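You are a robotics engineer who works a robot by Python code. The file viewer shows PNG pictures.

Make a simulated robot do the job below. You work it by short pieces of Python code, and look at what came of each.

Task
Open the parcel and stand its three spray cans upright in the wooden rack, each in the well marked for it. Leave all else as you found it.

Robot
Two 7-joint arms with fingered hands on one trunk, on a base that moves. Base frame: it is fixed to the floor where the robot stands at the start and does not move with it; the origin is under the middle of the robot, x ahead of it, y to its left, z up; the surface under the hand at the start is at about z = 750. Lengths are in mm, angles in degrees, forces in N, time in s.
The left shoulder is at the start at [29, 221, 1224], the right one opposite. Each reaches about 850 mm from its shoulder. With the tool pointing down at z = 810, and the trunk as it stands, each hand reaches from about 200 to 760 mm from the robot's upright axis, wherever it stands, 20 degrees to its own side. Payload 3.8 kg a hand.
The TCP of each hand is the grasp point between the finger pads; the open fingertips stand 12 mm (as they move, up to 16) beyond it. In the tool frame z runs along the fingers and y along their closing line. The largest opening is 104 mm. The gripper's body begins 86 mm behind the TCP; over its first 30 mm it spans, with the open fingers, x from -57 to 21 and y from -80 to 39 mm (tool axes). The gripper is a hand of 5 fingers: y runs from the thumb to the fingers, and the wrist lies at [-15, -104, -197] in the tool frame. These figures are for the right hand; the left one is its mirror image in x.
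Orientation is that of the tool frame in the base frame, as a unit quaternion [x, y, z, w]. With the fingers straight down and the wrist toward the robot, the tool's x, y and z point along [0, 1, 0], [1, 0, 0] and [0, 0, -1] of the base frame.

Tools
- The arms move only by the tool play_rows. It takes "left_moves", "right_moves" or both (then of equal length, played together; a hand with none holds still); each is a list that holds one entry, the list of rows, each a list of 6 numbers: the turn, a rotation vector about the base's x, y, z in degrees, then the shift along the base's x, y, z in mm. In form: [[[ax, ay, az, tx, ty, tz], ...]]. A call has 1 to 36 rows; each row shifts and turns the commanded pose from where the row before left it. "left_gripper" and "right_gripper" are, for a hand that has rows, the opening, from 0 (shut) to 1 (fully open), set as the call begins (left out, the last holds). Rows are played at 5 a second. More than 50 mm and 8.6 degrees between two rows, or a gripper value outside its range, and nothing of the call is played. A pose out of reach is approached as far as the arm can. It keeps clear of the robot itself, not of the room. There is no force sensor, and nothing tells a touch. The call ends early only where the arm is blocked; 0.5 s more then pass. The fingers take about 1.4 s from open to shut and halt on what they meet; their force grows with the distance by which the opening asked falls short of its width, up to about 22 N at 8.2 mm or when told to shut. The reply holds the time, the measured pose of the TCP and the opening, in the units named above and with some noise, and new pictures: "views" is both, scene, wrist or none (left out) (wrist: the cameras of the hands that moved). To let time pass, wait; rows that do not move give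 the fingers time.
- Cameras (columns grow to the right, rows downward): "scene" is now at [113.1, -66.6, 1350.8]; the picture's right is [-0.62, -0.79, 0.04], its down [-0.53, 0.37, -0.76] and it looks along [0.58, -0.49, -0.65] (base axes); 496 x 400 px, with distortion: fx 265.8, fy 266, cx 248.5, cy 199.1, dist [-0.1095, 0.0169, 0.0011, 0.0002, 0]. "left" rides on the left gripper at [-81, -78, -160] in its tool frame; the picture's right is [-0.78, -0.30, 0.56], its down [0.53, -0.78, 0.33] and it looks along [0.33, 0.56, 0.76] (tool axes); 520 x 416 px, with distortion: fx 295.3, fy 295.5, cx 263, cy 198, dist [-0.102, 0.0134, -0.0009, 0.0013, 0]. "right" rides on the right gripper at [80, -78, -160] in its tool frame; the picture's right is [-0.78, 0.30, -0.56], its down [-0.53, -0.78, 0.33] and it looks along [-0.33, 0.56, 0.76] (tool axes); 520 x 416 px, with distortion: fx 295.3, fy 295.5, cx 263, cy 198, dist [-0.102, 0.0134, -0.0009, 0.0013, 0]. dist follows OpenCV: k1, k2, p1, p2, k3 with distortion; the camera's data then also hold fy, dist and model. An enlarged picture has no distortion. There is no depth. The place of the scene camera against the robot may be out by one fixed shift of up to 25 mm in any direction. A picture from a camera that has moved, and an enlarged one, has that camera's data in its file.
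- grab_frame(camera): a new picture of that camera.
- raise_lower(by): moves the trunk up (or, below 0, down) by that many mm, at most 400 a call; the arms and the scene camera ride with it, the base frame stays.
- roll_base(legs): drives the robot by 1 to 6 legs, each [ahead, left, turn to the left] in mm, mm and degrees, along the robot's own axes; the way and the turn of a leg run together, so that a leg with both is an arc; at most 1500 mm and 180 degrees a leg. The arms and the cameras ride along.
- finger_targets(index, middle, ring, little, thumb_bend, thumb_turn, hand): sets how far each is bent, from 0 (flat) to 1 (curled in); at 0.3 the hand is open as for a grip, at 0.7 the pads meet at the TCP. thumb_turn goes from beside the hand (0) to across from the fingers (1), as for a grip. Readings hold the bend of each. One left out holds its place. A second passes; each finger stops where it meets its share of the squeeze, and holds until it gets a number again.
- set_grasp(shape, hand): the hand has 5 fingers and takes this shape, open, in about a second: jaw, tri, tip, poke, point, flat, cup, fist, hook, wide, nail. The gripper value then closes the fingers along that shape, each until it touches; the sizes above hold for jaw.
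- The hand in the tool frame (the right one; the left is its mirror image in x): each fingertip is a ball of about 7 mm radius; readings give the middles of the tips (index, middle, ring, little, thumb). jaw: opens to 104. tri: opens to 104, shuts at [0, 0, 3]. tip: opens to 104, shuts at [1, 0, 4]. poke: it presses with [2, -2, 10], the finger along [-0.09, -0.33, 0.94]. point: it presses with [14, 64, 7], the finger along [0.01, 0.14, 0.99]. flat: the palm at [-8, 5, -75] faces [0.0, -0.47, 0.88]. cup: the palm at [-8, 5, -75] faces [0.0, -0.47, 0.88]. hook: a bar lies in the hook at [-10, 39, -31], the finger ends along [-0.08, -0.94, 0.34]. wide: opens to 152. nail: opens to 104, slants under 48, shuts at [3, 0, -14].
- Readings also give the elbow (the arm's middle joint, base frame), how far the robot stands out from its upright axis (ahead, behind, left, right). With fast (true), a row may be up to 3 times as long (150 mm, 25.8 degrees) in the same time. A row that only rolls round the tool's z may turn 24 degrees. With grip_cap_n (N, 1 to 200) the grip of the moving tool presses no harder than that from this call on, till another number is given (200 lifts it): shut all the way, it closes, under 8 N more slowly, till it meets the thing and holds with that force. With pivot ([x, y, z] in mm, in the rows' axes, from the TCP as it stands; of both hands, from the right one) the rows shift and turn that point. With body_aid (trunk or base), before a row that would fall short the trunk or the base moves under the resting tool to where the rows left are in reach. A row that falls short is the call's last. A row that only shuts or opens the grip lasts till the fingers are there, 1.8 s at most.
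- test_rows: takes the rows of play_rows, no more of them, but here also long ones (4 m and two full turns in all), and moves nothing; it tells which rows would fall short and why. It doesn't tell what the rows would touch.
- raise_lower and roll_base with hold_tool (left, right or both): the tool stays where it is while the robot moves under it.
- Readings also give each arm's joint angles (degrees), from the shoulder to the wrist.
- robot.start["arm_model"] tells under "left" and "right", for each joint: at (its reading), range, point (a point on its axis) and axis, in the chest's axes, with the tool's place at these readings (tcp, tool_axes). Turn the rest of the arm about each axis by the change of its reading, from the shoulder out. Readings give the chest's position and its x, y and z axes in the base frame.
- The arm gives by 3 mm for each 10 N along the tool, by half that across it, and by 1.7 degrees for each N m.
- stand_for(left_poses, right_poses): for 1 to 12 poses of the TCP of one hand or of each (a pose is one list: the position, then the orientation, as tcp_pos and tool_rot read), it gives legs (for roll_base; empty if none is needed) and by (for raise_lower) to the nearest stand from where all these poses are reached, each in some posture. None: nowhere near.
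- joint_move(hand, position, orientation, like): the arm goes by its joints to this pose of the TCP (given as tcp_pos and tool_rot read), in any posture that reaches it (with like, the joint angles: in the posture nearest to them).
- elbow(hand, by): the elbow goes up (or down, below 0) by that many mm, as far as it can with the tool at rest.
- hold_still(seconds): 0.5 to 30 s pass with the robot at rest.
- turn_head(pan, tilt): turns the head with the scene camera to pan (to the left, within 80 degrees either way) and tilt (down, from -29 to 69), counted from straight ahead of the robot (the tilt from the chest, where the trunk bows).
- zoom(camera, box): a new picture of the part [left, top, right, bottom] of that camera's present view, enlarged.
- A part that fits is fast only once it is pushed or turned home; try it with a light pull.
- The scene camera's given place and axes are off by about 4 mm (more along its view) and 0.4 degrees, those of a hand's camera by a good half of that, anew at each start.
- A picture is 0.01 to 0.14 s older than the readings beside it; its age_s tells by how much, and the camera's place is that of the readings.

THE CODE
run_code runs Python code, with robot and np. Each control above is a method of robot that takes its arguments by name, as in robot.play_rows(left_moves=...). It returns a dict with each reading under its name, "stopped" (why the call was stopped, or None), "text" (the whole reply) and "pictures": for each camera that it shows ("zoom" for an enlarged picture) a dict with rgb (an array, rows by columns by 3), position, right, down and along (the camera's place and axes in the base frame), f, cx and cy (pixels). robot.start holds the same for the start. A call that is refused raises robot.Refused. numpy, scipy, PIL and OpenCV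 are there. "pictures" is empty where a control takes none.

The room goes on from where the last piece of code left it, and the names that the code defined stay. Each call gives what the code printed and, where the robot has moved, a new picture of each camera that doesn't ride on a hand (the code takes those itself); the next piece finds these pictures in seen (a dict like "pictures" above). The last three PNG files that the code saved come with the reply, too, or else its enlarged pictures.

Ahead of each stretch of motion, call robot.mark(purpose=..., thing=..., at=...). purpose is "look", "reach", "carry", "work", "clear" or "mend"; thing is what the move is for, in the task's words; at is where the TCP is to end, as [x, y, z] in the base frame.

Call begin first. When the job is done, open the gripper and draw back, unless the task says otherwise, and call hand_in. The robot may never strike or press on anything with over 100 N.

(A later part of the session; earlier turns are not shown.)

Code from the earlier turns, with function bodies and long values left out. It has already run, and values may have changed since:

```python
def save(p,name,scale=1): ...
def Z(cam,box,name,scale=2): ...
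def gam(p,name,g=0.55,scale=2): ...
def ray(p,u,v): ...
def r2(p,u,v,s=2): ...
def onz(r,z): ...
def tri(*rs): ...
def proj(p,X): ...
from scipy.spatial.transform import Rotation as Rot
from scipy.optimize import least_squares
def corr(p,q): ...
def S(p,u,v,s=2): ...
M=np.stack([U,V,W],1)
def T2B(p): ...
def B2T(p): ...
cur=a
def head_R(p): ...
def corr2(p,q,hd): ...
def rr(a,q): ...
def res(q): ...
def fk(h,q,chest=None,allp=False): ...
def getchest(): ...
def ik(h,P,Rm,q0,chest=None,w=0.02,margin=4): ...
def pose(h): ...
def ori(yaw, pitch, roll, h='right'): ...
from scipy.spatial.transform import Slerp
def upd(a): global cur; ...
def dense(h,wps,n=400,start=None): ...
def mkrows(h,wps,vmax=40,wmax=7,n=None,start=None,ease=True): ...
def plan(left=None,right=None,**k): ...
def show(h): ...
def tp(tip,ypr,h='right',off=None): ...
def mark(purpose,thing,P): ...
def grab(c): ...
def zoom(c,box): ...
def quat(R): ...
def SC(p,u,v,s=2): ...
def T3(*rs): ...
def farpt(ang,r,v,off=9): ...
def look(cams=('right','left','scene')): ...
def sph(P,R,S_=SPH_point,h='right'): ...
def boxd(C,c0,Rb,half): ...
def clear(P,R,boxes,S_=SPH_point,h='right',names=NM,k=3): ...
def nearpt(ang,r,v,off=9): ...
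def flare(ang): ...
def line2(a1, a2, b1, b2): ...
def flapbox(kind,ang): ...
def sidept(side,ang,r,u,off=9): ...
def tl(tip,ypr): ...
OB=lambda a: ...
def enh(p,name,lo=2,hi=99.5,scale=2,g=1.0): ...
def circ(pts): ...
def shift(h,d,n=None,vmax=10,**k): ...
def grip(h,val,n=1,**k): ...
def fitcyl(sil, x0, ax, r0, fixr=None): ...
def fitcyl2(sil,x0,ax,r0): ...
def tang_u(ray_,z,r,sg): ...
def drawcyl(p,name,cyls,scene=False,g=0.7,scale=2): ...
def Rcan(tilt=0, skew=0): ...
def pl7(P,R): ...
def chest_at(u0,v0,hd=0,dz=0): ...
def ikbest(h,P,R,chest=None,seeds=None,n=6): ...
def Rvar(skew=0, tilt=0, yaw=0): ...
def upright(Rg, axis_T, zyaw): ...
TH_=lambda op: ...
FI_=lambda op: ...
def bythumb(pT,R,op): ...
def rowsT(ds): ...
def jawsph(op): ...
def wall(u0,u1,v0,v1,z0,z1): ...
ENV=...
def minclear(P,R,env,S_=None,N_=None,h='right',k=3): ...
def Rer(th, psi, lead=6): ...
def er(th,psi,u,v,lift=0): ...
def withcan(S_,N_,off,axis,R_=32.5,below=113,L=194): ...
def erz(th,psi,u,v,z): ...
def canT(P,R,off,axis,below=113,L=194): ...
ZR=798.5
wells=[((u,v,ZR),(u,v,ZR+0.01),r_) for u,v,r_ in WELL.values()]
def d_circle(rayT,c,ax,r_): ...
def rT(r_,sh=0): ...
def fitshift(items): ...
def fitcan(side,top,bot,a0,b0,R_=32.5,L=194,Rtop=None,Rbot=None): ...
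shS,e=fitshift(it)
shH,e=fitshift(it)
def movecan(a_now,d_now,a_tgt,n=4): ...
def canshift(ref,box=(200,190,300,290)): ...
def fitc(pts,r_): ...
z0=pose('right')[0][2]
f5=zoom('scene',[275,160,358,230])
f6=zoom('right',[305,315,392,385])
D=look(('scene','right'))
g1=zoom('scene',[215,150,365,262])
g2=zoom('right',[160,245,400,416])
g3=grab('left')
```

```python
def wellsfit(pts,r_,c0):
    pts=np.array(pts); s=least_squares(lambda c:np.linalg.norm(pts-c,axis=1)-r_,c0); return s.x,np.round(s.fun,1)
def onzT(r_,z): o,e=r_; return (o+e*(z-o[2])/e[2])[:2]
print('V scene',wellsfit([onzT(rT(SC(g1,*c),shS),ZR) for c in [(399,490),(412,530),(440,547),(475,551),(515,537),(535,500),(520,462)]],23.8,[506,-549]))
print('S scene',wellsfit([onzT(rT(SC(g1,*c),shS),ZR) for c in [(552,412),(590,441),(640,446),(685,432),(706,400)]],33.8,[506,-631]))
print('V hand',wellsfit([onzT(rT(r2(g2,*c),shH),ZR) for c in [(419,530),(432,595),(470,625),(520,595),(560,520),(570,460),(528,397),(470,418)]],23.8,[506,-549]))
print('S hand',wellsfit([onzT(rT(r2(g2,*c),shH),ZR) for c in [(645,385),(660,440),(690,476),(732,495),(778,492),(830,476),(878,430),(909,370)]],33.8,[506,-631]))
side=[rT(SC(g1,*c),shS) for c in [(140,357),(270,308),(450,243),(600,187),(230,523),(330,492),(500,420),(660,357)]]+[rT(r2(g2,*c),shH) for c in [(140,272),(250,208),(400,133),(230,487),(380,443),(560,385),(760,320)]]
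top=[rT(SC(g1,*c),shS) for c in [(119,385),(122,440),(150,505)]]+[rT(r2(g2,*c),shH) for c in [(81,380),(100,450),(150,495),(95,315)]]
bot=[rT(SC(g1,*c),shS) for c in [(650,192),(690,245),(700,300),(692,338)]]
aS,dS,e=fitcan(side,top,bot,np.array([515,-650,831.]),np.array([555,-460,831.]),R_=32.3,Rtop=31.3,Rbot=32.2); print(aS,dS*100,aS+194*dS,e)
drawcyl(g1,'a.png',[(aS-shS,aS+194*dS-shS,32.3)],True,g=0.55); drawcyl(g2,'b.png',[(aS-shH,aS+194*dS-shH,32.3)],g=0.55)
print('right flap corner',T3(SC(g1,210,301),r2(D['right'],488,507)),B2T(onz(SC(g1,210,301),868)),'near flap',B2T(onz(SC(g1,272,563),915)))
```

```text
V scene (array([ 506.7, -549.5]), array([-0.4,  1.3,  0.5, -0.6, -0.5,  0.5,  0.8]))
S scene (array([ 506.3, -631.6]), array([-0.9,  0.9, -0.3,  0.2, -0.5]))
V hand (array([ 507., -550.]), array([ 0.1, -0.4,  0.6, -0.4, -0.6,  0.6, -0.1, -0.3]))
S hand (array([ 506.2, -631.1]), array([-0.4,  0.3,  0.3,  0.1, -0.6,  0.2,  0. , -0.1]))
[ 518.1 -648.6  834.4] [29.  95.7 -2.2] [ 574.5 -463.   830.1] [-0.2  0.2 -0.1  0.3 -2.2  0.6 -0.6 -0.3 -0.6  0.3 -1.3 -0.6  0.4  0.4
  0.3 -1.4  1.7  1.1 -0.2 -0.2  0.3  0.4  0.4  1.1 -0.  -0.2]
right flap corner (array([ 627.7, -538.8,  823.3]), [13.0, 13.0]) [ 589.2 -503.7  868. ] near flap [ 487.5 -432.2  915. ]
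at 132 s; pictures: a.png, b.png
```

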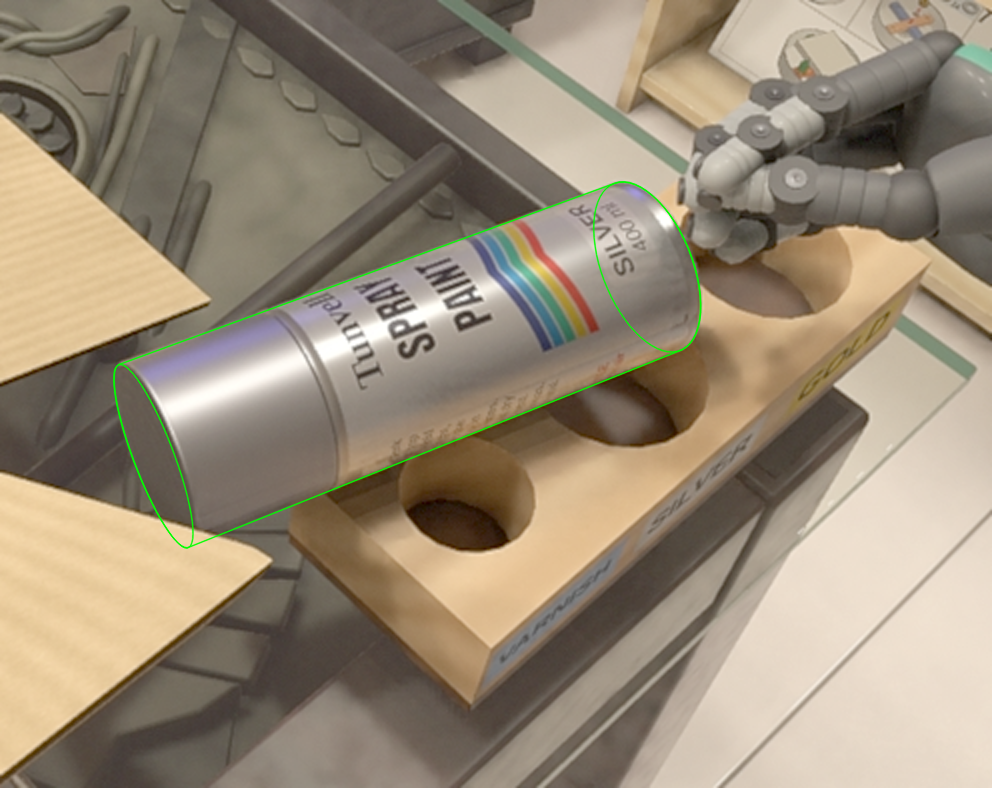

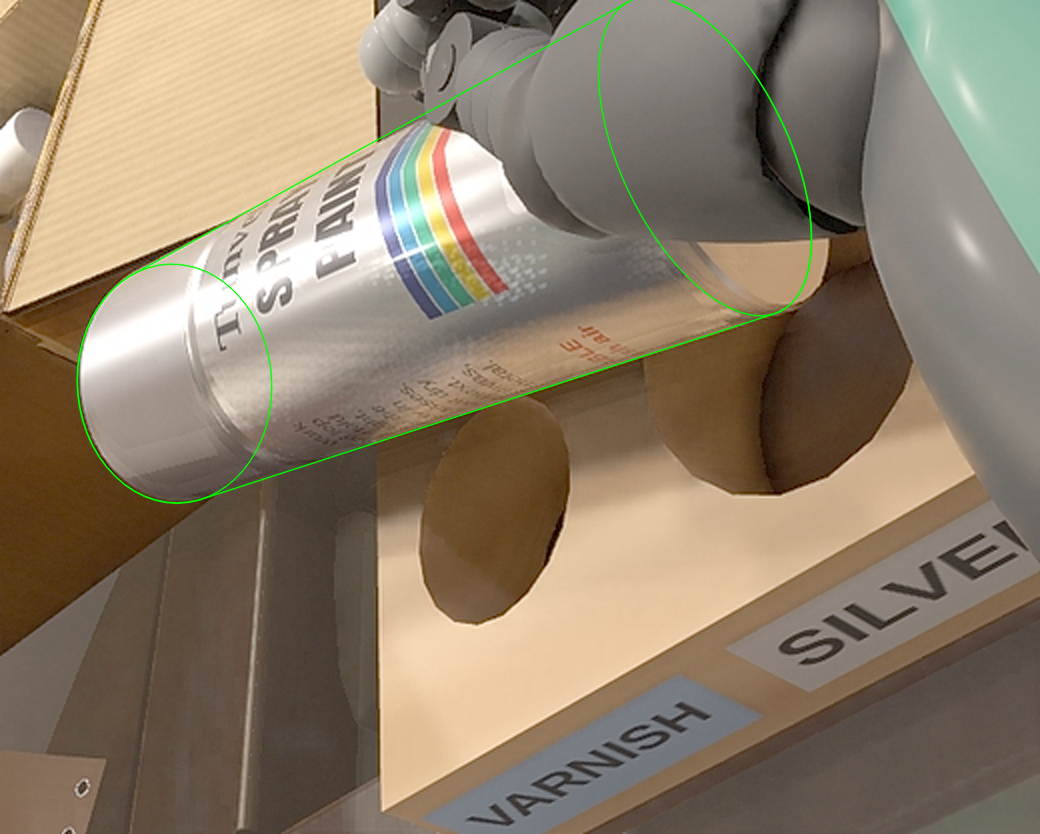

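```python
hdS=np.degrees(np.arctan2(dS[1],dS[0])); dH=np.array([np.cos(np.radians(hdS)),np.sin(np.radians(hdS)),0])
def Rlying(hd,tilt=0,lead=6): return M@Rot.from_euler('z',hd,degrees=True).as_matrix()@M.T@Rer(0,tilt,lead)
RG=Rlying(hdS,0,5); cG=aS+103*dH; cG[2]=831.3
gpose=(T2B(cG)-RG@np.array([0,0,-17.]),RG); print(hdS,B2T(gpose[0]))
ENV['R']=flapbox('right',197)
def cyl_clear(P,R,a,b,r_,S_,N_,k=3):
    C,r=sph(P,R,S_); d=(b-a); L=np.linalg.norm(d); d=d/L; t=(C-a)@d; rad=np.linalg.norm(C-a-np.outer(t,d),axis=1)-r_; axl=np.maximum(-t,t-L)
    dist=np.where((rad>0)&(axl>0),np.hypot(rad,axl),np.maximum(rad,axl))-r; i=np.argsort(dist)[:k]; return ' '.join(f'{N_[j]}{dist[j]:.0f}' for j in i)
P0,R0=pose('right'); sl=Slerp([0,1],Rot.from_matrix([R0,RG]))
wp=[(T2B((503,-625,945)),sl(0.2).as_matrix()),(T2B((535,-572,935)),sl(0.8).as_matrix()),(gpose[0]+[0,0,72],RG)]
S90,N90=jawsph(88); q=cur['right_joint angles']
Pd,Rd=dense('right',wp+[gpose],n=12)
for P,R in zip(Pd,Rd.as_matrix()):
    q,e1,e2=ik('right',P,R,q,margin=0); print(B2T(P),q,round(e1,1),minclear(P,R,ENV,S90,N90),'|',cyl_clear(P,R,aS,aS+194*dS,32.5,S90,N90))
t=robot.test_rows(**plan(right=wp+[gpose],vmax=30,wmax=7)); print(t['text'])
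if 'every row' in t['text']:
    mark('mend','silver spray can',gpose[0])
    upd(robot.play_rows(**plan(right=wp,vmax=30,wmax=7.5),right_gripper=0.86)); show('right')
    g1=zoom('scene',[205,120,375,270]); g2=zoom('right',[130,130,430,416])
    drawcyl(g1,'a.png',[(aS-shS,aS+194*dS-shS,32.3)],True,g=0.55); drawcyl(g2,'b.png',[(aS,aS+194*dS,32.3)],g=0.55)
```

```text
73.11365062303229 [ 547.6 -551.4  814.4]
[ 494.8 -637.6  905.4] [-55.3  34.2  34.4  94.3 -12.6  54.7 139.7] 0.0 rack/l5:58 table/edge106 R/r0:161 | r0:15 l0:19 r1:25
[ 498.9 -631.5  932.3] [-64.3  35.4  42.  104.9 -16.7  46.5 141.6] 0.0 rack/l0:90 table/l0:141 R/r0:169 | l0:34 r0:39 l1:45
[ 503.3 -624.5  945. ] [-66.   32.7  48.4 112.7 -32.   41.7 151.5] 0.0 rack/l0:107 table/l0:158 R/m0:171 | l0:48 r0:53 l1:57
[ 508.2 -616.7  944.7] [-66.   31.2  51.6 118.7 -48.4  38.6 161.7] 0.0 rack/l0:113 table/l0:164 R/m0:165 | l0:51 r0:56 l1:61
[ 513.4 -608.   943.9] [-66.   30.9  53.6 124.3 -64.9  37.  172. ] 0.5 rack/l0:118 R/m0:157 near/t0:158 | l0:55 r0:59 l1:66
[ 518.9 -598.9  942.5] [-66.   31.3  53.5 127.1 -72.5  36.  172. ] 5.3 rack/l0:123 R/i0:148 near/t0:150 | l0:60 r0:62 m0:69
[ 524.6 -589.3  940.4] [-66.   31.6  53.3 129.8 -80.2  35.4 172. ] 10.7 rack/r0:125 R/i0:138 near/t0:142 | r0:64 l0:66 m0:69
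[ 530.5 -579.4  937.6] [-66.   31.6  52.8 132.7 -88.3  35.2 172. ] 17.1 rack/t0:125 R/i0:127 near/t0:133 | r0:66 m0:69 l0:71
[ 536.8 -569.1  933. ] [ -12.3   -5.2   44.   144.  -150.4   92.6  172. ] 0.2 R/i0:115 rack/t0:121 near/t0:124 | m0:67 r0:67 i0:70
[ 545.  -555.7  909.7] [ -15.9   -4.9   33.   144.  -164.    87.5  172. ] 1.3 R/i0:85 rack/t0:99 near/t2:108 | m0:50 t0:50 i0:50
[ 547.6 -551.4  873.2] [ -22.4   -1.7   29.1  140.4 -164.    78.3  172. ] 5.1 R/i0:50 rack/t0:63 near/cam79 | t0:23 i0:24 m0:24
[ 547.6 -551.4  814.4] [ -26.4   -1.7   26.4  132.3 -164.    66.4  172. ] 5.1 rack/t0:4 near/cam23 R/i1:27 | l0:12 t3:14 r0:14
right hand would fall short: row 7, 8, 9, 10, 11, 12, 13, 14 (row 7: joint 1, 7 at its end (1 is at the shoulder); short by 8.0 mm and 6.0 degrees; another posture of the arm reaches the last pose; with body_aid the robot looks for a place from which the rows are in reach)
right fingertips at the last pose, as now bent (base frame): [[338.0, -699.0, 811.0], [333.0, -716.0, 812.0], [321.0, -725.0, 817.0], [315.0, -738.0, 830.0], [336.0, -707.0, 815.0]]
at 132 s; pictures: scene
```

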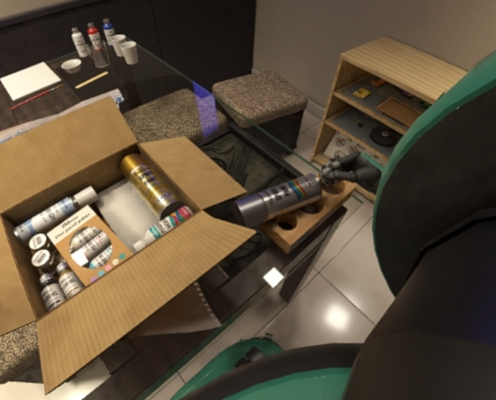

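```python
pre=(gpose[0]+[0,0,150],RG)
for n,w in [('grasp',gpose),('pre',pre),('now',pose('right'))]:
    o=ikbest('right',*w,None,n=10); seen_=[]
    for e,mg,qq in o:
        if e<1 and not any(np.abs(qq-s_).max()<15 for s_ in seen_): seen_.append(qq); print(n,mg,qq,'elbow',B2T(fk('right',qq,allp=True)[2][3]))
```

```text
grasp 11.0 [-32.9  18.1  16.1 133.1   8.1 -64.9  18.7] elbow [ 119.9 -513.   988.9]
now 33.0 [  0.1  96.5 -80.3  94.4  70.   82.1  89.8] elbow [ 266.7 -708.  1229.8]
now 33.0 [  -2.5   96.5  -78.    94.4 -109.7  -82.3  -90.3] elbow [ 268. -708. 1230.]
now 29.0 [-24.2   5.6  58.7  94.4 114.8 -78.1  -9.6] elbow [ 139.6 -468.2  964.9]
now 19.0 [ 148.1   81.7  127.8   94.4 -105.8  -85.9  -91.5] elbow [ 287.2 -706.9 1231.2]
now 16.0 [-50.   28.   38.   94.3 -24.2  56.9 147.6] elbow [  74.3 -567.7 1060.3]
at 132 s; pictures: none, as the robot has not moved
```

```python
mark('mend','silver spray can',gpose[0])
upd(robot.raise_lower(by=110.0)); print(cur['chest position'],cur['chest axes'],cur['trunk travel left (down, up)']); show('right'); show('left')
pre=(gpose[0]+[0,0,115],RG); place=erz(90,50,506,-631,860)
for n,w in [('grasp',gpose),('pre',pre),('place',place)]:
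    o=ikbest('right',*w,None,n=10); seen_=[]
    for e,mg,qq in o:
        if e<1 and not any(np.abs(qq-s_).max()<15 for s_ in seen_): seen_.append(qq); print(n,mg,qq,'elbow',B2T(fk('right',qq,allp=True)[2][3]))
```

```text
[129.6, -252.2, 1338.0] [[0.9434, -0.3317, -0.0075], [0.3317, 0.9434, 0.0001], [0.007, -0.0025, 1.0]] [-407.0, 49.0]
right tcp [ 495.6 -638.3 1013.7] open 0.0 q [-63.6, 45.2, 28.5, 93.5, 5.2, 52.5, 127.7] elbow [  81.2 -633.3 1230. ] bend [0.72, 0.69, 0.71, 0.71, 0.7, 1.0]
  tips [[ 497.5 -634.9 1018.4]
 [ 504.8 -640.2 1002.2]
 [ 497.1 -642.2  986.9]
 [ 493.5 -655.3  972.9]
 [ 500.5 -640.7 1009.7]]
left tcp [ 691.4  130.3 1159.3] open 3.3 q [24.7, 58.4, -2.8, 100.7, 90.7, -84.4, -37.8] elbow [ 335.4  273.5 1206.5] bend [0.69, 0.69, 0.71, 0.46, 0.69, 1.0]
  tips [[ 692.   118.9 1158. ]
 [ 704.9  131.1 1154.3]
 [ 714.8  142.6 1159.1]
 [ 749.2  122.6 1175.2]
 [ 686.5  134.6 1156.1]]
grasp 32.0 [-31.3  24.5   3.8 111.8  -0.1 -48.6  31.5] elbow [ 130.7 -538.9 1097.1]
grasp 32.0 [-13.9  67.2 -36.4 111.9  -3.2 -49.8  84.7] elbow [ 235.9 -678.6 1206.8]
pre 13.0 [-32.5  19.5  14.6 131.5   7.9 -67.1  19.5] elbow [ 120.7 -520.6 1093.4]
place 40.0 [ -9.5  64.2 -65.4  61.6  64.9  75.   93.7] elbow [ 230.9 -667.2 1186.5]
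place 38.0 [  -3.7   65.1  -74.7   61.6 -110.6  -77.1  -87.3] elbow [ 242.  -668.9 1188.7]
place 32.0 [-33.8  37.8   3.7  61.5   4.2  59.5 117.6] elbow [ 140.  -596.6 1131.7]
place 27.0 [ -9.6   3.7  65.2  61.6 101.  -82.1 -32. ] elbow [ 206.8 -461.8 1050.5]
at 133 s; pictures: scene
```

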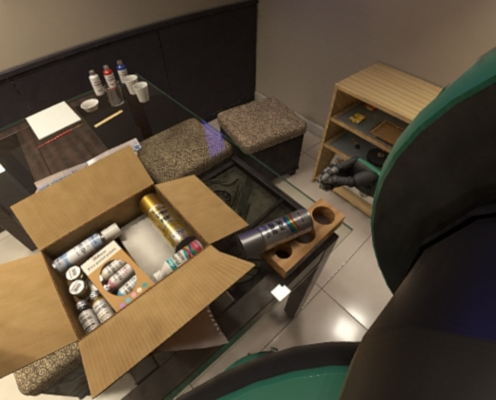

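```python
pre=(gpose[0]+[0,0,110],RG)
ql,e1,e2=ik('right',*pre,[-25,55,-15,128,0,-65,65]); print(ql,e1,e2)
q0=np.array(cur['right_joint angles']); S0,N0=jawsph(0)
for t in np.linspace(0,1,9):
    p,R,pts=fk('right',q0+(ql-q0)*t,allp=True); print(B2T(p),'elb',B2T(pts[3]),minclear(p,R,ENV,S0,N0),'|',cyl_clear(p,R,aS,aS+194*dS,32.5,S0,N0))
```

```text
[-41.6  59.    6.2 130.8  11.  -60.1  60. ] 0.007020664862643112 0.0029231983114614314
[ 494.7 -638.9 1015.2] elb [  80.2 -633.1 1228.9] rack/edge167 table/edge216 R/r0:225 | l0:102 l1:105 l2:109
[ 533.8 -624.3  992. ] elb [  90.9 -638.  1223.3] rack/l0:148 R/r0:186 table/l0:199 | l0:81 l1:84 l2:88
[ 563.9 -609.1  970.7] elb [ 101.8 -642.8 1218.5] rack/l0:132 R/r0:155 table/l0:183 | l0:69 l1:74 l2:77
[ 584.5 -594.3  952. ] elb [ 112.8 -647.4 1214.7] rack/l0:121 R/r0:132 table/l0:170 | l0:64 l1:70 r0:71
[ 595.3 -580.5  936.4] elb [ 123.9 -651.8 1211.7] R/t0:112 rack/l0:115 near/t0:155 | l0:60 r0:64 l1:68
[ 596.3 -568.6  925. ] elb [ 135.  -656.1 1209.6] R/t0:97 rack/l0:112 near/t0:141 | l0:56 r0:57 t0:59
[ 588.1 -559.5  918.5] elb [ 146.  -660.2 1208.4] R/i0:91 rack/r0:109 near/t3:128 | t0:49 r0:51 m0:54
[ 571.4 -553.6  918. ] elb [ 156.9 -664.1 1208. ] R/i0:93 rack/t0:108 near/t3:118 | t0:43 m0:47 r0:48
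[ 547.6 -551.4  924.4] elb [ 167.6 -667.9 1208.5] R/i0:107 near/t3:113 rack/i0:114 | i0:49 t0:49 m0:50
at 133 s; pictures: none, as the robot has not moved
```

```python
upd(robot.joint_move(hand='right',position=[float(x) for x in pre[0]],orientation=quat(pre[1]),like=[float(x) for x in ql])); show('right')
upd(robot.play_rows(**plan(right=[(gpose[0]+[0,0,66],RG)],n=7),right_gripper=0.88)); show('right')
g1=zoom('scene',[205,150,375,300]); g2=zoom('right',[130,130,430,416])
drawcyl(g1,'a.png',[(aS-shS,aS+194*dS-shS,32.3)],True,g=0.55); drawcyl(g2,'b.png',[(aS,aS+194*dS,32.3)]+wells,g=0.55)
print(robot.test_rows(**plan(right=[gpose]))['text'])
```

```text
right tcp [ 547.1 -551.2  923.6] open 0.0 q [-42.3, 59.5, 6.6, 130.9, 10.8, -59.8, 60.7] elbow [ 167.2 -668.5 1208. ] bend [0.72, 0.69, 0.71, 0.71, 0.7, 1.0]
  tips [[ 548.4 -546.7  919.8]
 [ 551.8 -565.   920.3]
 [ 541.8 -577.7  926.2]
 [ 540.2 -591.6  939.6]
 [ 551.  -556.8  923.1]]
right tcp [ 548.6 -552.1  881.2] open 90.9 q [-36.5, 55.9, -2.1, 123.9, 5.7, -55.7, 60.6] elbow [ 168.5 -657.2 1189.5] bend [0.35, 0.35, 0.35, 0.36, 0.35, 0.98]
  tips [[ 600.9 -562.3  876.8]
 [ 596.  -578.2  878.7]
 [ 591.6 -593.3  883.8]
 [ 585.3 -606.1  901.1]
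 [ 496.6 -537.   878.9]]
every row is in reach
right fingertips at the last pose, as now bent (base frame): [[380.0, -728.0, 810.0], [370.0, -741.0, 811.0], [361.0, -754.0, 817.0], [351.0, -765.0, 834.0], [291.0, -669.0, 812.0]]
at 138 s; pictures: scene, a.png, b.png
```

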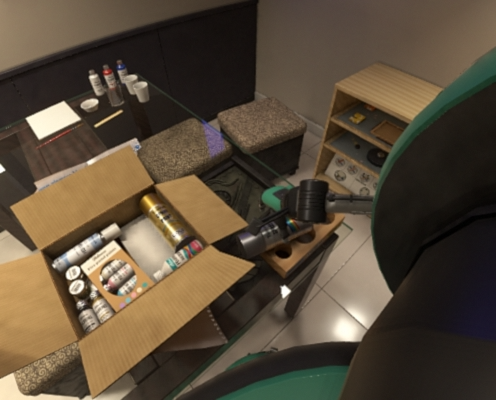

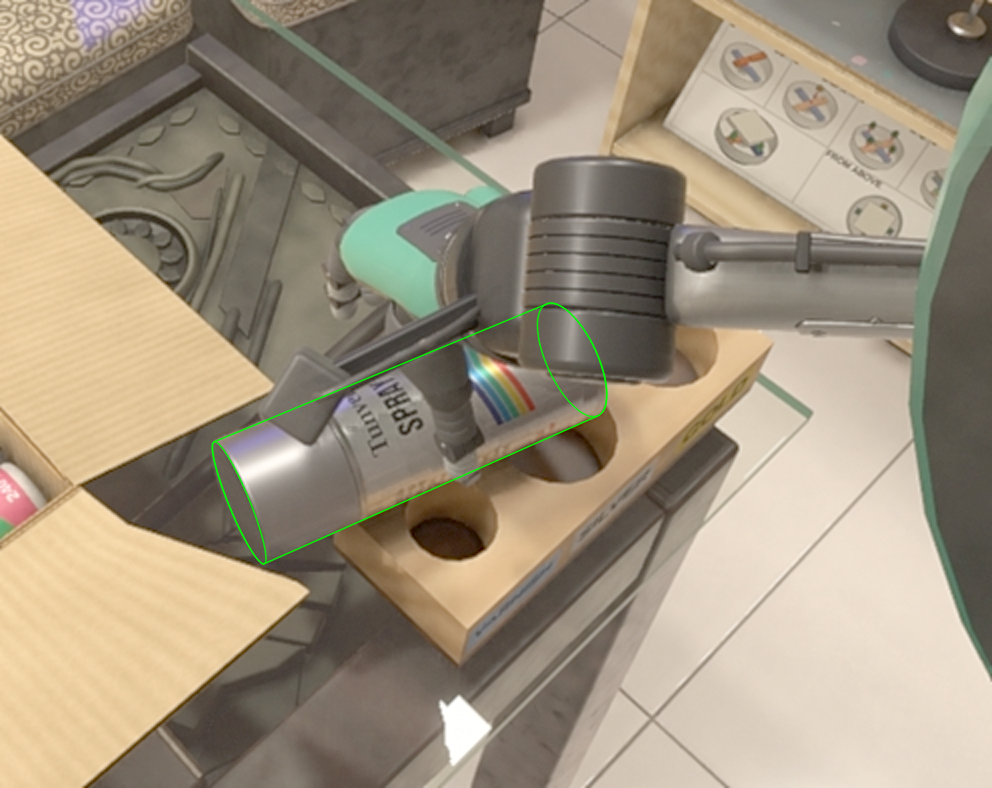

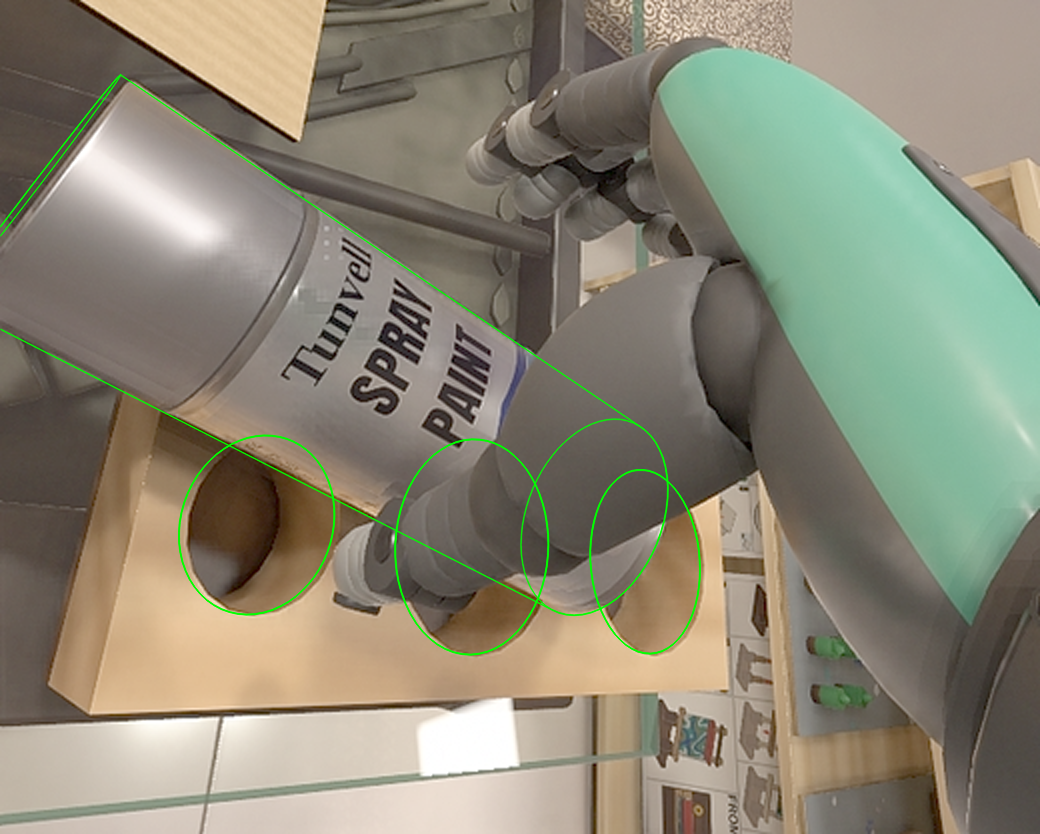

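```python
upd(robot.play_rows(**plan(right=[gpose],vmax=16))); show('right')
mark('work','silver spray can',gpose[0])
grip('right',0.0); show('right'); print(cur['right_fingertips'])
g1=zoom('scene',[205,150,375,300]); g2=zoom('right',[110,120,430,416])
drawcyl(g1,'a.png',[(aS-shS,aS+194*dS-shS,32.3)],True,g=0.55); drawcyl(g2,'b.png',[(aS,aS+194*dS,32.3)],g=0.55)
```

```text
right tcp [ 548.1 -550.5  812.9] open 90.9 q [-29.6, 48.0, -10.8, 111.8, -1.8, -48.8, 59.7] elbow [ 170.4 -627.6 1149.7] bend [0.35, 0.35, 0.35, 0.36, 0.35, 0.98]
  tips [[ 600.4 -560.6  808.5]
 [ 595.5 -576.6  810.4]
 [ 591.1 -591.7  815.5]
 [ 584.8 -604.5  832.8]
 [ 496.1 -535.3  810.6]]
right tcp [ 547.8 -550.7  813.2] open 44.5 q [-29.8, 48.1, -10.7, 112.0, -1.7, -48.7, 59.7] elbow [ 170.4 -627.6 1149.7] bend [0.54, 0.53, 0.51, 0.46, 0.52, 1.0]
  tips [[ 577.  -553.4  810.1]
 [ 572.9 -569.4  809.9]
 [ 571.5 -586.6  815. ]
 [ 574.5 -600.5  829.2]
 [ 518.1 -541.9  809.5]]
[[6.0, 28.8, 2.7], [-10.4, 29.4, 4.2], [-27.7, 33.0, 0.6], [-41.3, 39.9, -12.5], [0.2, -31.0, 3.6]]
at 142 s; pictures: scene, a.png, b.png
```

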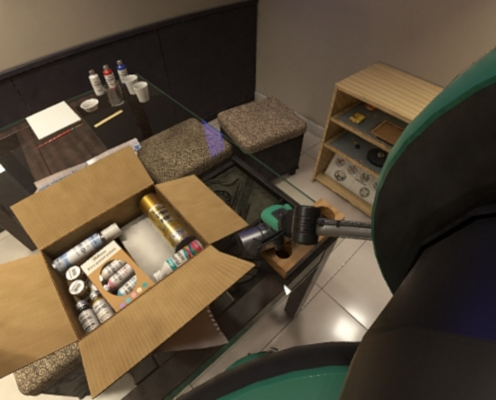

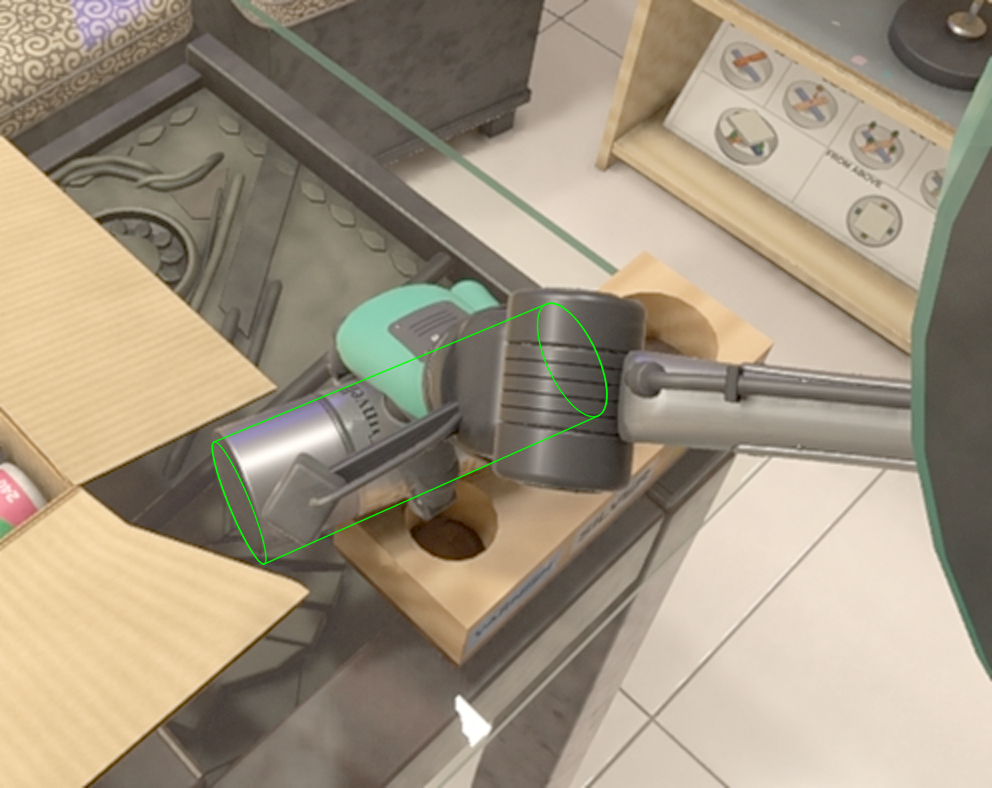

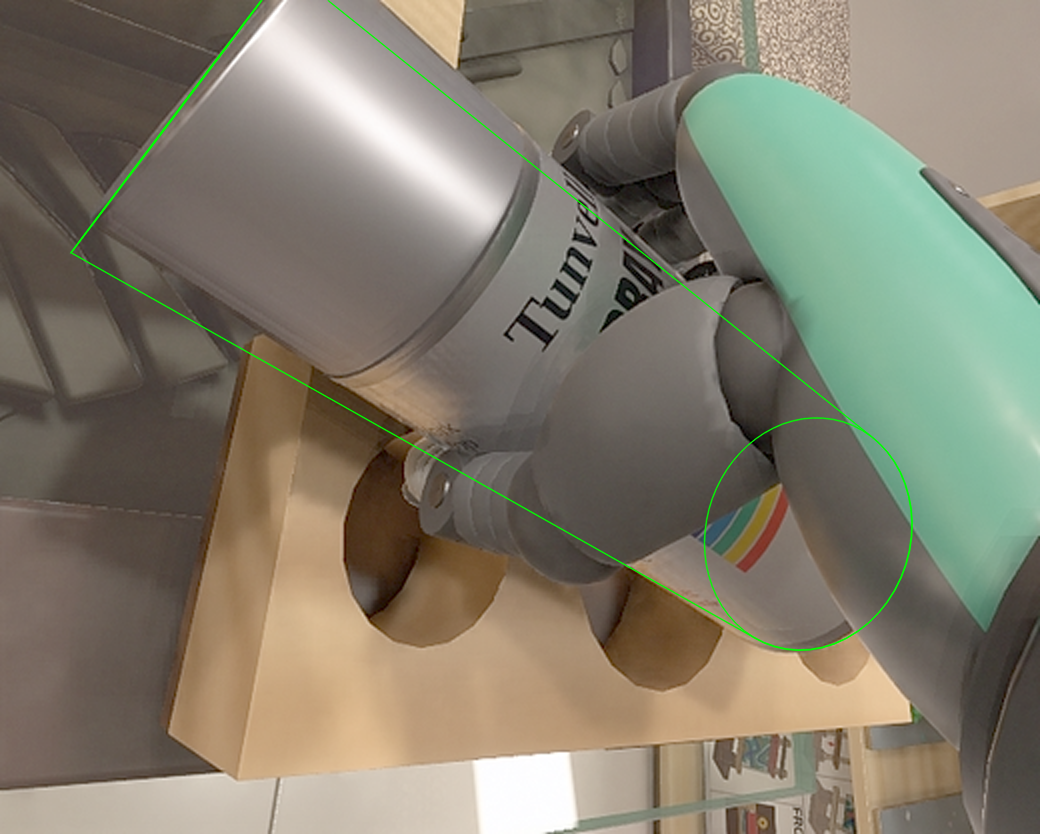

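```python
off2=np.array([0,0,-21.]); ax2=Rer(0,0,5).T@T2B((1,0,0))
SC2,NC2=withcan(*jawsph(46),off2,ax2,below=103)
def lowest(P,R,off,ax,below,r_=32.5):
    a=B2T(P+R@(off-ax*below)); d=B2T(R@ax); return a,round(a[2]-r_*np.hypot(d[0],d[1]),1)
def topose(c,R,off): return (T2B(c)-R@off,R)
P0,R0=pose('right'); c0=B2T(P0+R0@off2)
for psi in [50,58]:
    Rf=Rer(90,psi,5); sl=Slerp([0,1],Rot.from_matrix([R0,Rf]))
    wp=[topose(c0+[0,0,28],sl(0.06).as_matrix(),off2),topose((542,-565,910),sl(0.35).as_matrix(),off2),topose((520,-610,942),sl(0.8).as_matrix(),off2),topose((506,-631,932),Rf,off2)]
    t=robot.test_rows(**plan(right=wp+[topose((506,-631,860),Rf,off2)],vmax=20,wmax=5)); print(psi,t['text'])
q=cur['right_joint angles']; Pd,Rd=dense('right',wp,n=12)
for P,R in zip(Pd,Rd.as_matrix()):
    q,e1,e2=ik('right',P,R,q,margin=0); print(B2T(P),q,round(e1,1),minclear(P,R,ENV,*jawsph(46)),lowest(P,R,off2,ax2,103))
```

```text
50 every row is in reach
right fingertips at the last pose, as now bent (base frame): [[304.0, -775.0, 865.0], [304.0, -775.0, 848.0], [301.0, -782.0, 832.0], [293.0, -794.0, 818.0], [273.0, -724.0, 860.0]]
58 every row is in reach
right fingertips at the last pose, as now bent (base frame): [[306.0, -770.0, 865.0], [305.0, -771.0, 848.0], [304.0, -777.0, 832.0], [298.0, -791.0, 818.0], [268.0, -724.0, 860.0]]
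[ 547.8 -550.7  813.2] [-29.5  47.8 -11.  111.7  -2.1 -48.4  59.7] 0.0 rack/t0:3 near/cam22 R/i2:34 (array([ 518.8, -647.7,  833.8]), np.float64(801.3))
[ 548.6 -549.   849.3] [-38.   51.8  -1.8 117.6   5.9 -43.   62.2] 0.0 rack/t0:39 R/i0:43 near/cam70 (array([ 516.9, -647.2,  855.3]), np.float64(823.2))
[ 548.1 -550.7  868. ] [-45.5  53.4   6.  118.9  12.7 -34.4  63.8] 0.0 R/i0:55 rack/t0:57 near/cam103 (array([ 514.7, -648.1,  859.4]), np.float64(828.2))
[ 547.3 -553.7  881.5] [-52.   54.9  12.  118.2  19.6 -24.7  65.1] 0.0 R/i0:67 rack/r0:69 near/t0:116 (array([ 512.9, -648.3,  858.4]), np.float64(828.8))
[ 546.2 -557.2  893. ] [-57.9  57.1  16.1 116.4  25.8 -14.1  67.2] 0.0 rack/r0:77 R/i0:79 near/t0:117 (array([ 511.9, -647.3,  855.8]), np.float64(828.5))
[ 544.3 -562.3  904.8] [-63.8  60.2  19.2 113.7  30.6  -2.7  71.1] 0.0 rack/r0:85 R/i0:93 near/t0:121 (array([ 510.8, -646. ,  854.3]), np.float64(829.7))
[ 541.3 -569.4  916.2] [-66.   59.8  20.7 110.3  10.9   7.8  96.5] 0.1 rack/l0:91 R/m0:105 near/t0:127 (array([ 509.7, -645.1,  853.4]), np.float64(832.1))
[ 537.5 -577.7  925.8] [-65.7  58.7  20.2 106.   13.1  17.8  99.4] 0.0 rack/l0:95 R/m0:117 near/t0:134 (array([ 508.6, -643.9,  851.9]), np.float64(834.3))
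[ 533.3 -586.5  932.1] [-63.2  57.7  17.5 100.7  15.   27.5 102.4] 0.0 rack/l0:96 R/r0:127 near/t0:143 (array([ 507.8, -641.9,  848.7]), np.float64(835.2))
[ 528.8 -594.9  933.8] [-58.3  56.6  12.7  94.4  16.5  37.  105.7] 0.0 rack/l0:93 R/r0:133 table/l0:144 (array([ 507.5, -638.5,  842.6]), np.float64(833.5))
[ 523.4 -603.8  933.2] [-52.3  54.7   7.3  87.3  17.3  46.2 109.8] 0.0 rack/l0:89 R/r0:137 table/l0:140 (array([ 506.9, -634.7,  836. ]), np.float64(831.4))
[ 517.1 -613.3  930.2] [-45.5  52.    2.1  79.2  17.3  55.2 114.6] 0.0 rack/edge80 table/edge131 R/r0:142 (array([ 506., -631.,  829.]), np.float64(829.0))
at 142 s; pictures: scene
```

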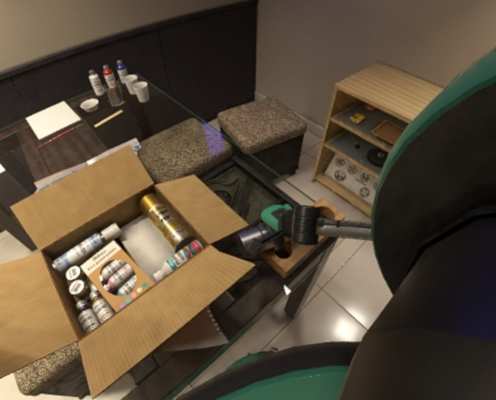

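```python
mark('carry','silver spray can',wp[-1][0])
upd(robot.play_rows(**plan(right=wp[:1],vmax=10))); show('right')
g2b=zoom('right',[110,120,430,416]); gam(g2b,'c.png',0.55)
if cur['right_opening']>38:
    upd(robot.play_rows(**plan(right=wp[1:],vmax=20,wmax=5.5))); show('right'); print(cur['right_fingertips'])
    PE=pose('right'); a,b=canT(*PE,off2,ax2,103); print(a,b)
    f1=zoom('scene',[250,130,370,275]); f3=zoom('right',[110,110,430,416])
    drawcyl(f1,'a.png',[(a-shS,b-shS,32.5)]+[(np.array(x)-shS,np.array(y)-shS,r_) for x,y,r_ in wells],True,g=0.55); drawcyl(f3,'b.png',[(a,b,32.5)]+wells,g=0.55)
```

```text
right tcp [ 547.9 -549.1  841.9] open 44.4 q [-35.5, 51.9, -4.6, 116.9, 4.1, -46.2, 62.2] elbow [ 162.9 -643.5 1171.6] bend [0.54, 0.53, 0.5, 0.45, 0.53, 1.0]
  tips [[ 577.2 -551.6  838.8]
 [ 572.7 -568.   837.8]
 [ 570.8 -585.5  841.3]
 [ 574.2 -601.8  854.3]
 [ 518.4 -539.4  838.1]]
right tcp [ 516.2 -614.4  929.6] open 44.0 q [-45.8, 53.8, 0.4, 79.2, 20.3, 55.7, 112.8] elbow [ 142.  -651.4 1197.5] bend [0.54, 0.53, 0.5, 0.45, 0.52, 1.0]
  tips [[ 541.6 -624.4  934.5]
 [ 542.9 -627.2  918.9]
 [ 543.2 -633.5  902. ]
 [ 542.7 -650.   888.9]
 [ 491.4 -595.9  929.8]]
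[[5.3, 26.9, 4.5], [-10.4, 29.4, 4.2], [-27.7, 33.0, 0.6], [-42.0, 41.3, -12.5], [0.4, -30.8, 2.6]]
[ 505.  -632.4  828.5] [ 505.3 -632.  1022.5]
at 148 s; pictures: scene, c.png, a.png, b.png
```

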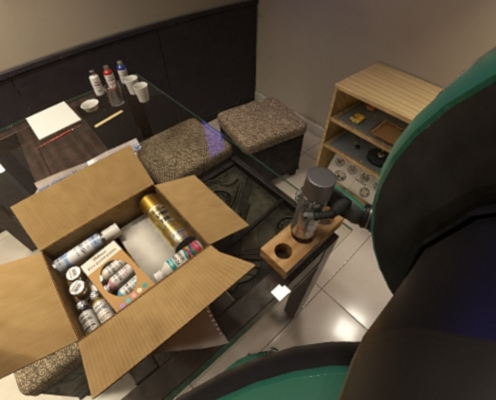

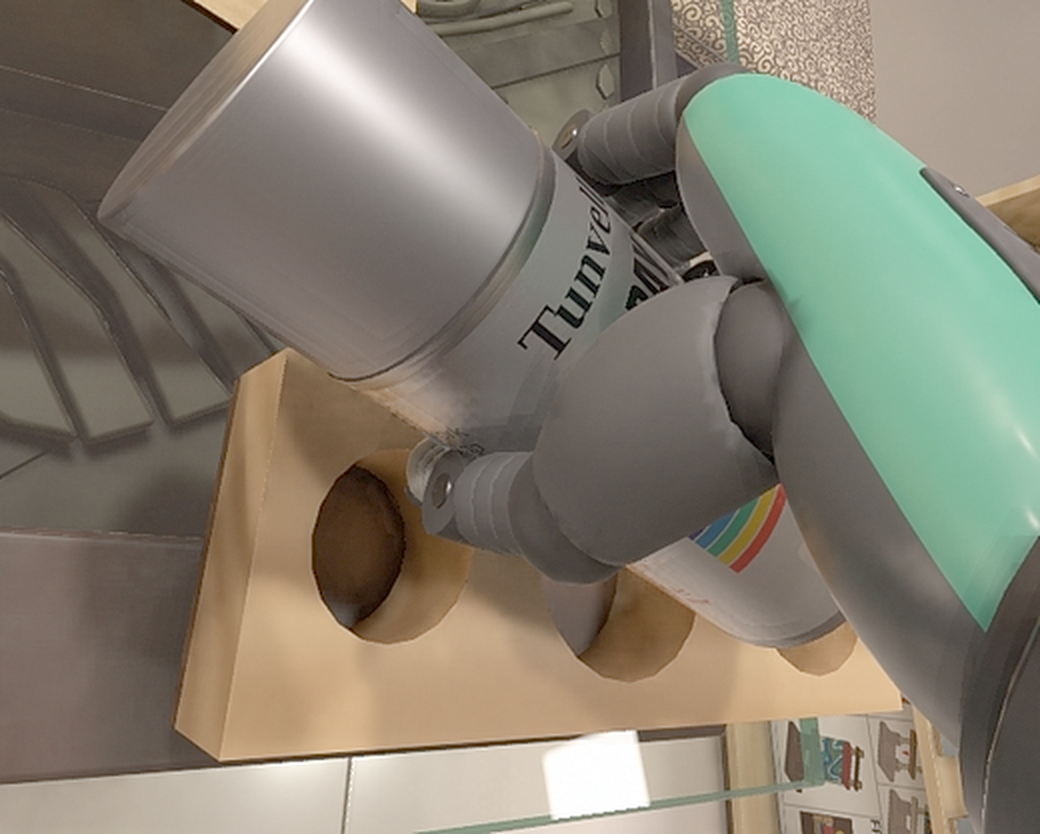

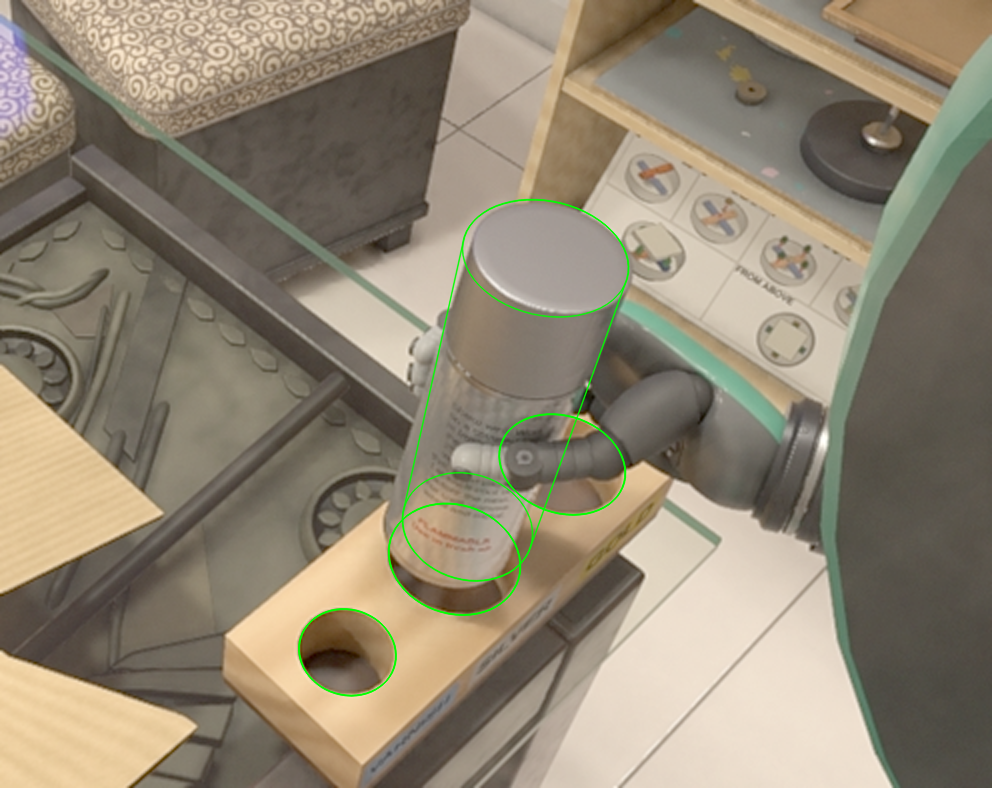

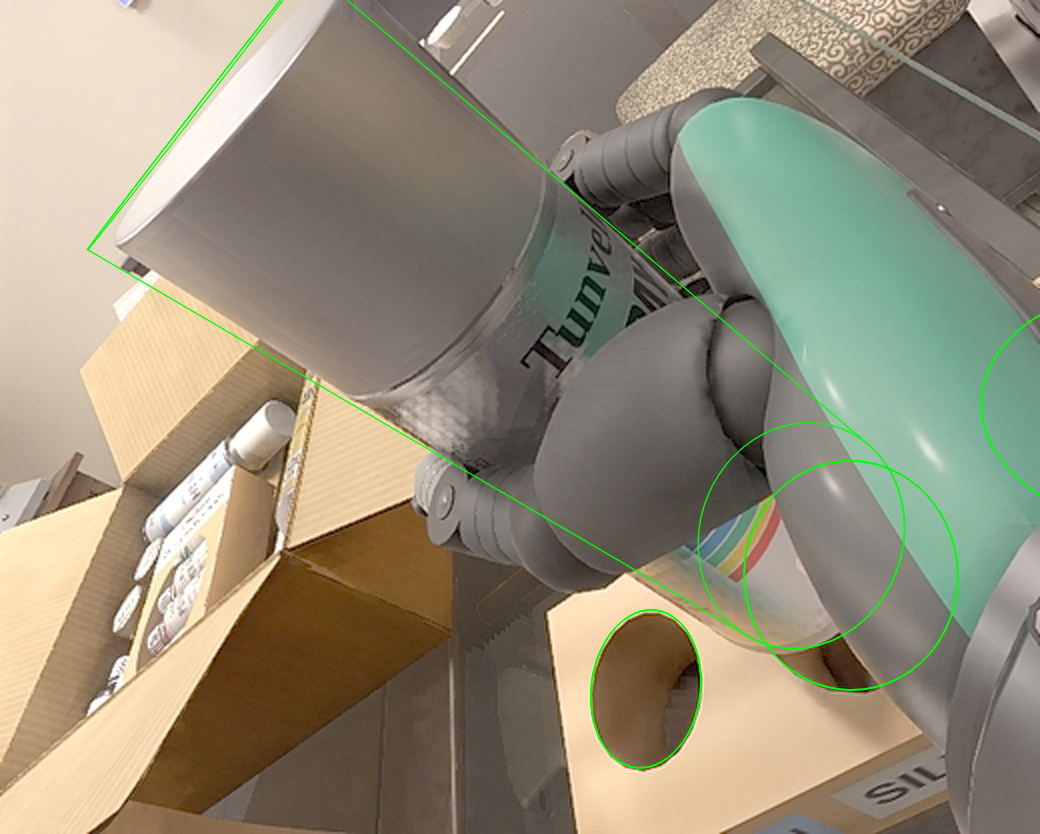

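```python
f4=zoom('scene',[262,200,345,278]); gam(f4,'a.png',0.7)
f2=zoom('right',[280,296,430,416]); gam(f2,'b.png',0.7)
f3=zoom('right',[110,85,350,300]); gam(f3,'c.png',0.6)
f7=zoom('scene',[275,155,358,233])
```

```text
at 148 s; pictures: a.png, b.png, c.png
```

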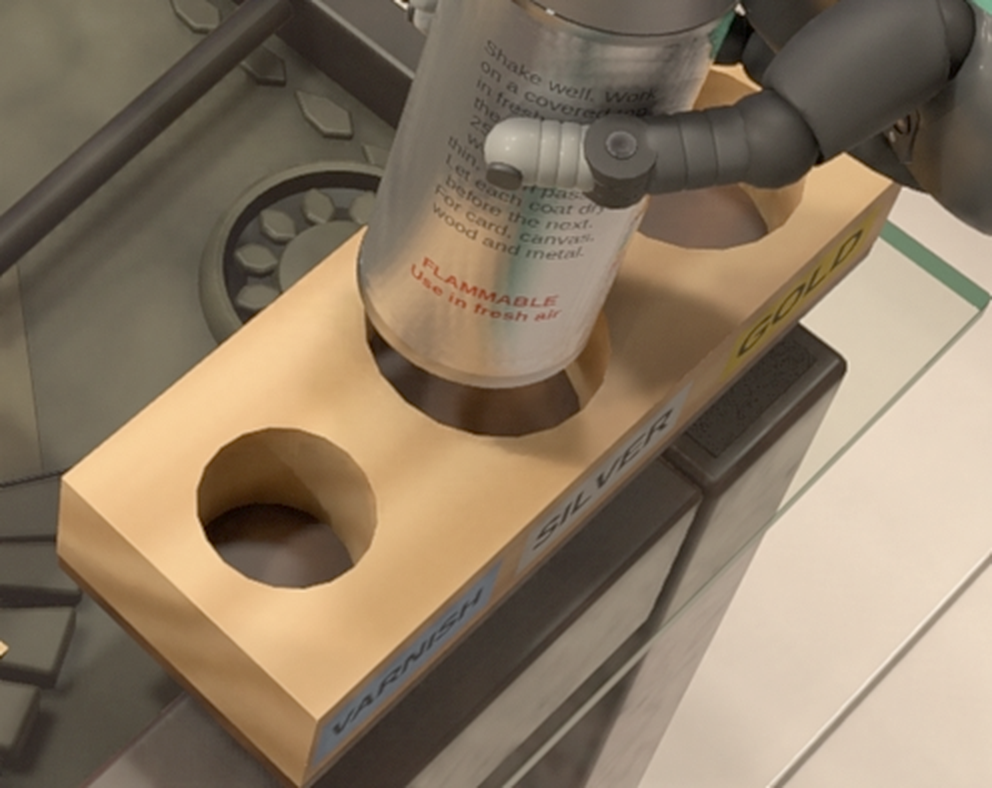

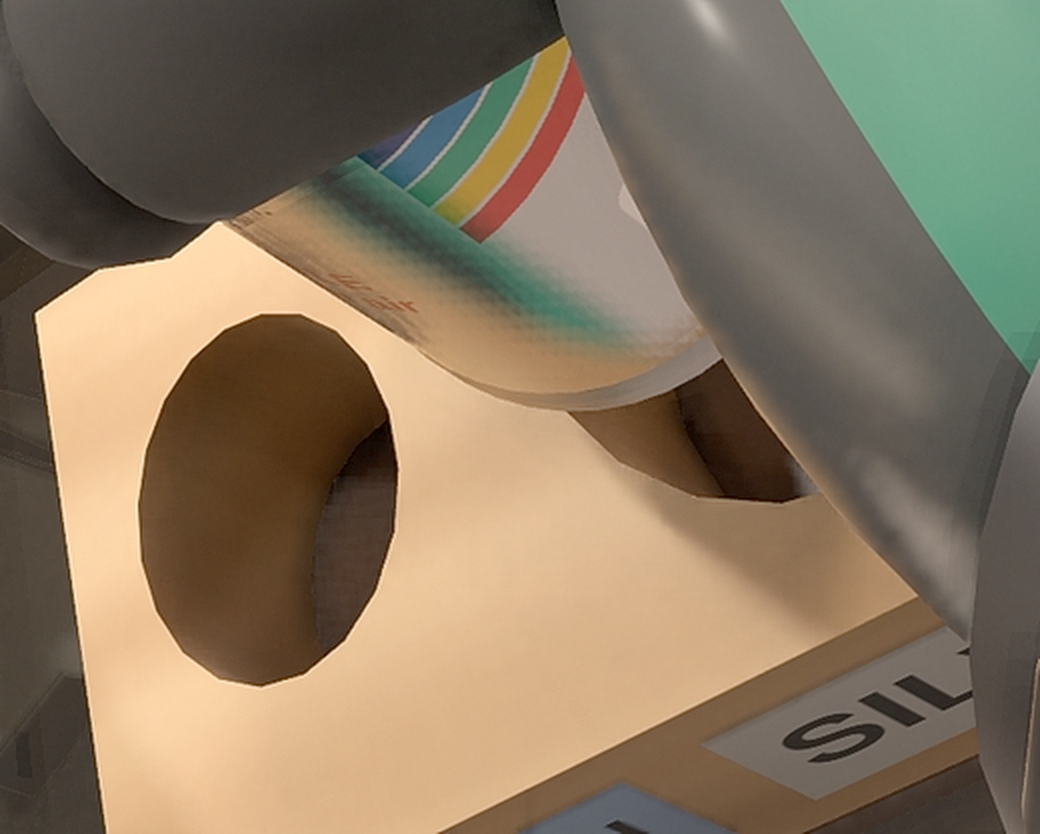

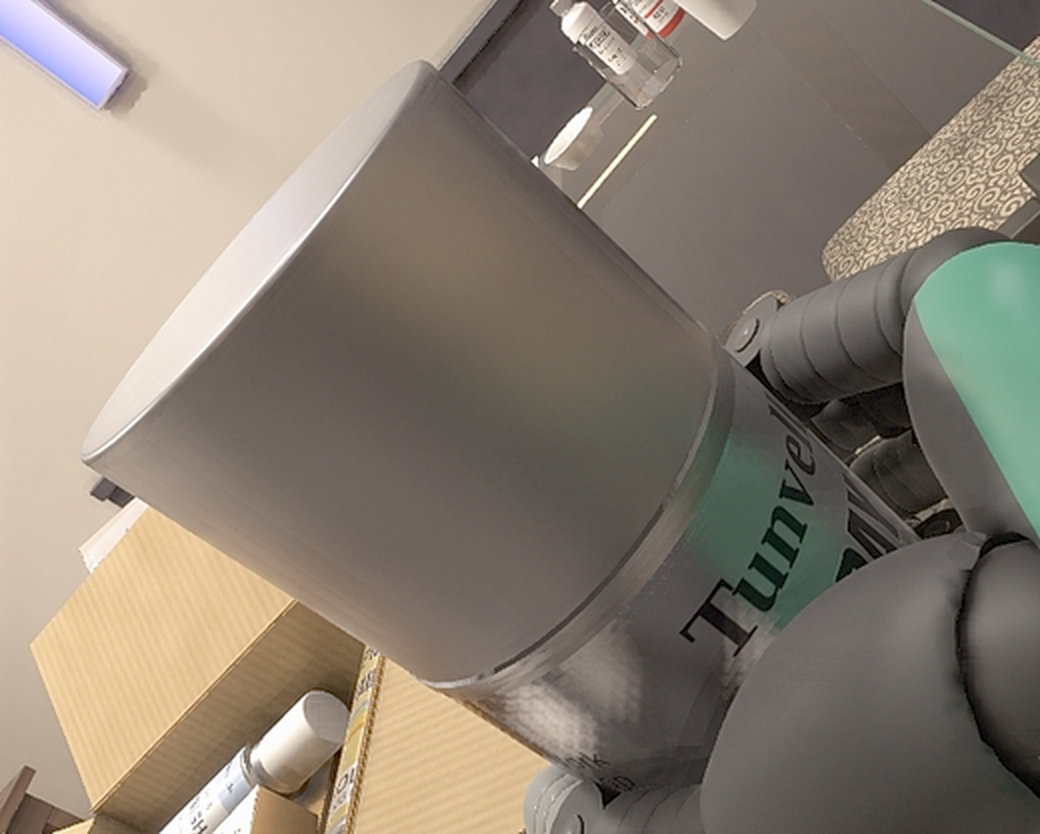

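```python
gam(f7,'a.png',0.7)
```

```text
at 148 s; pictures: a.png
```

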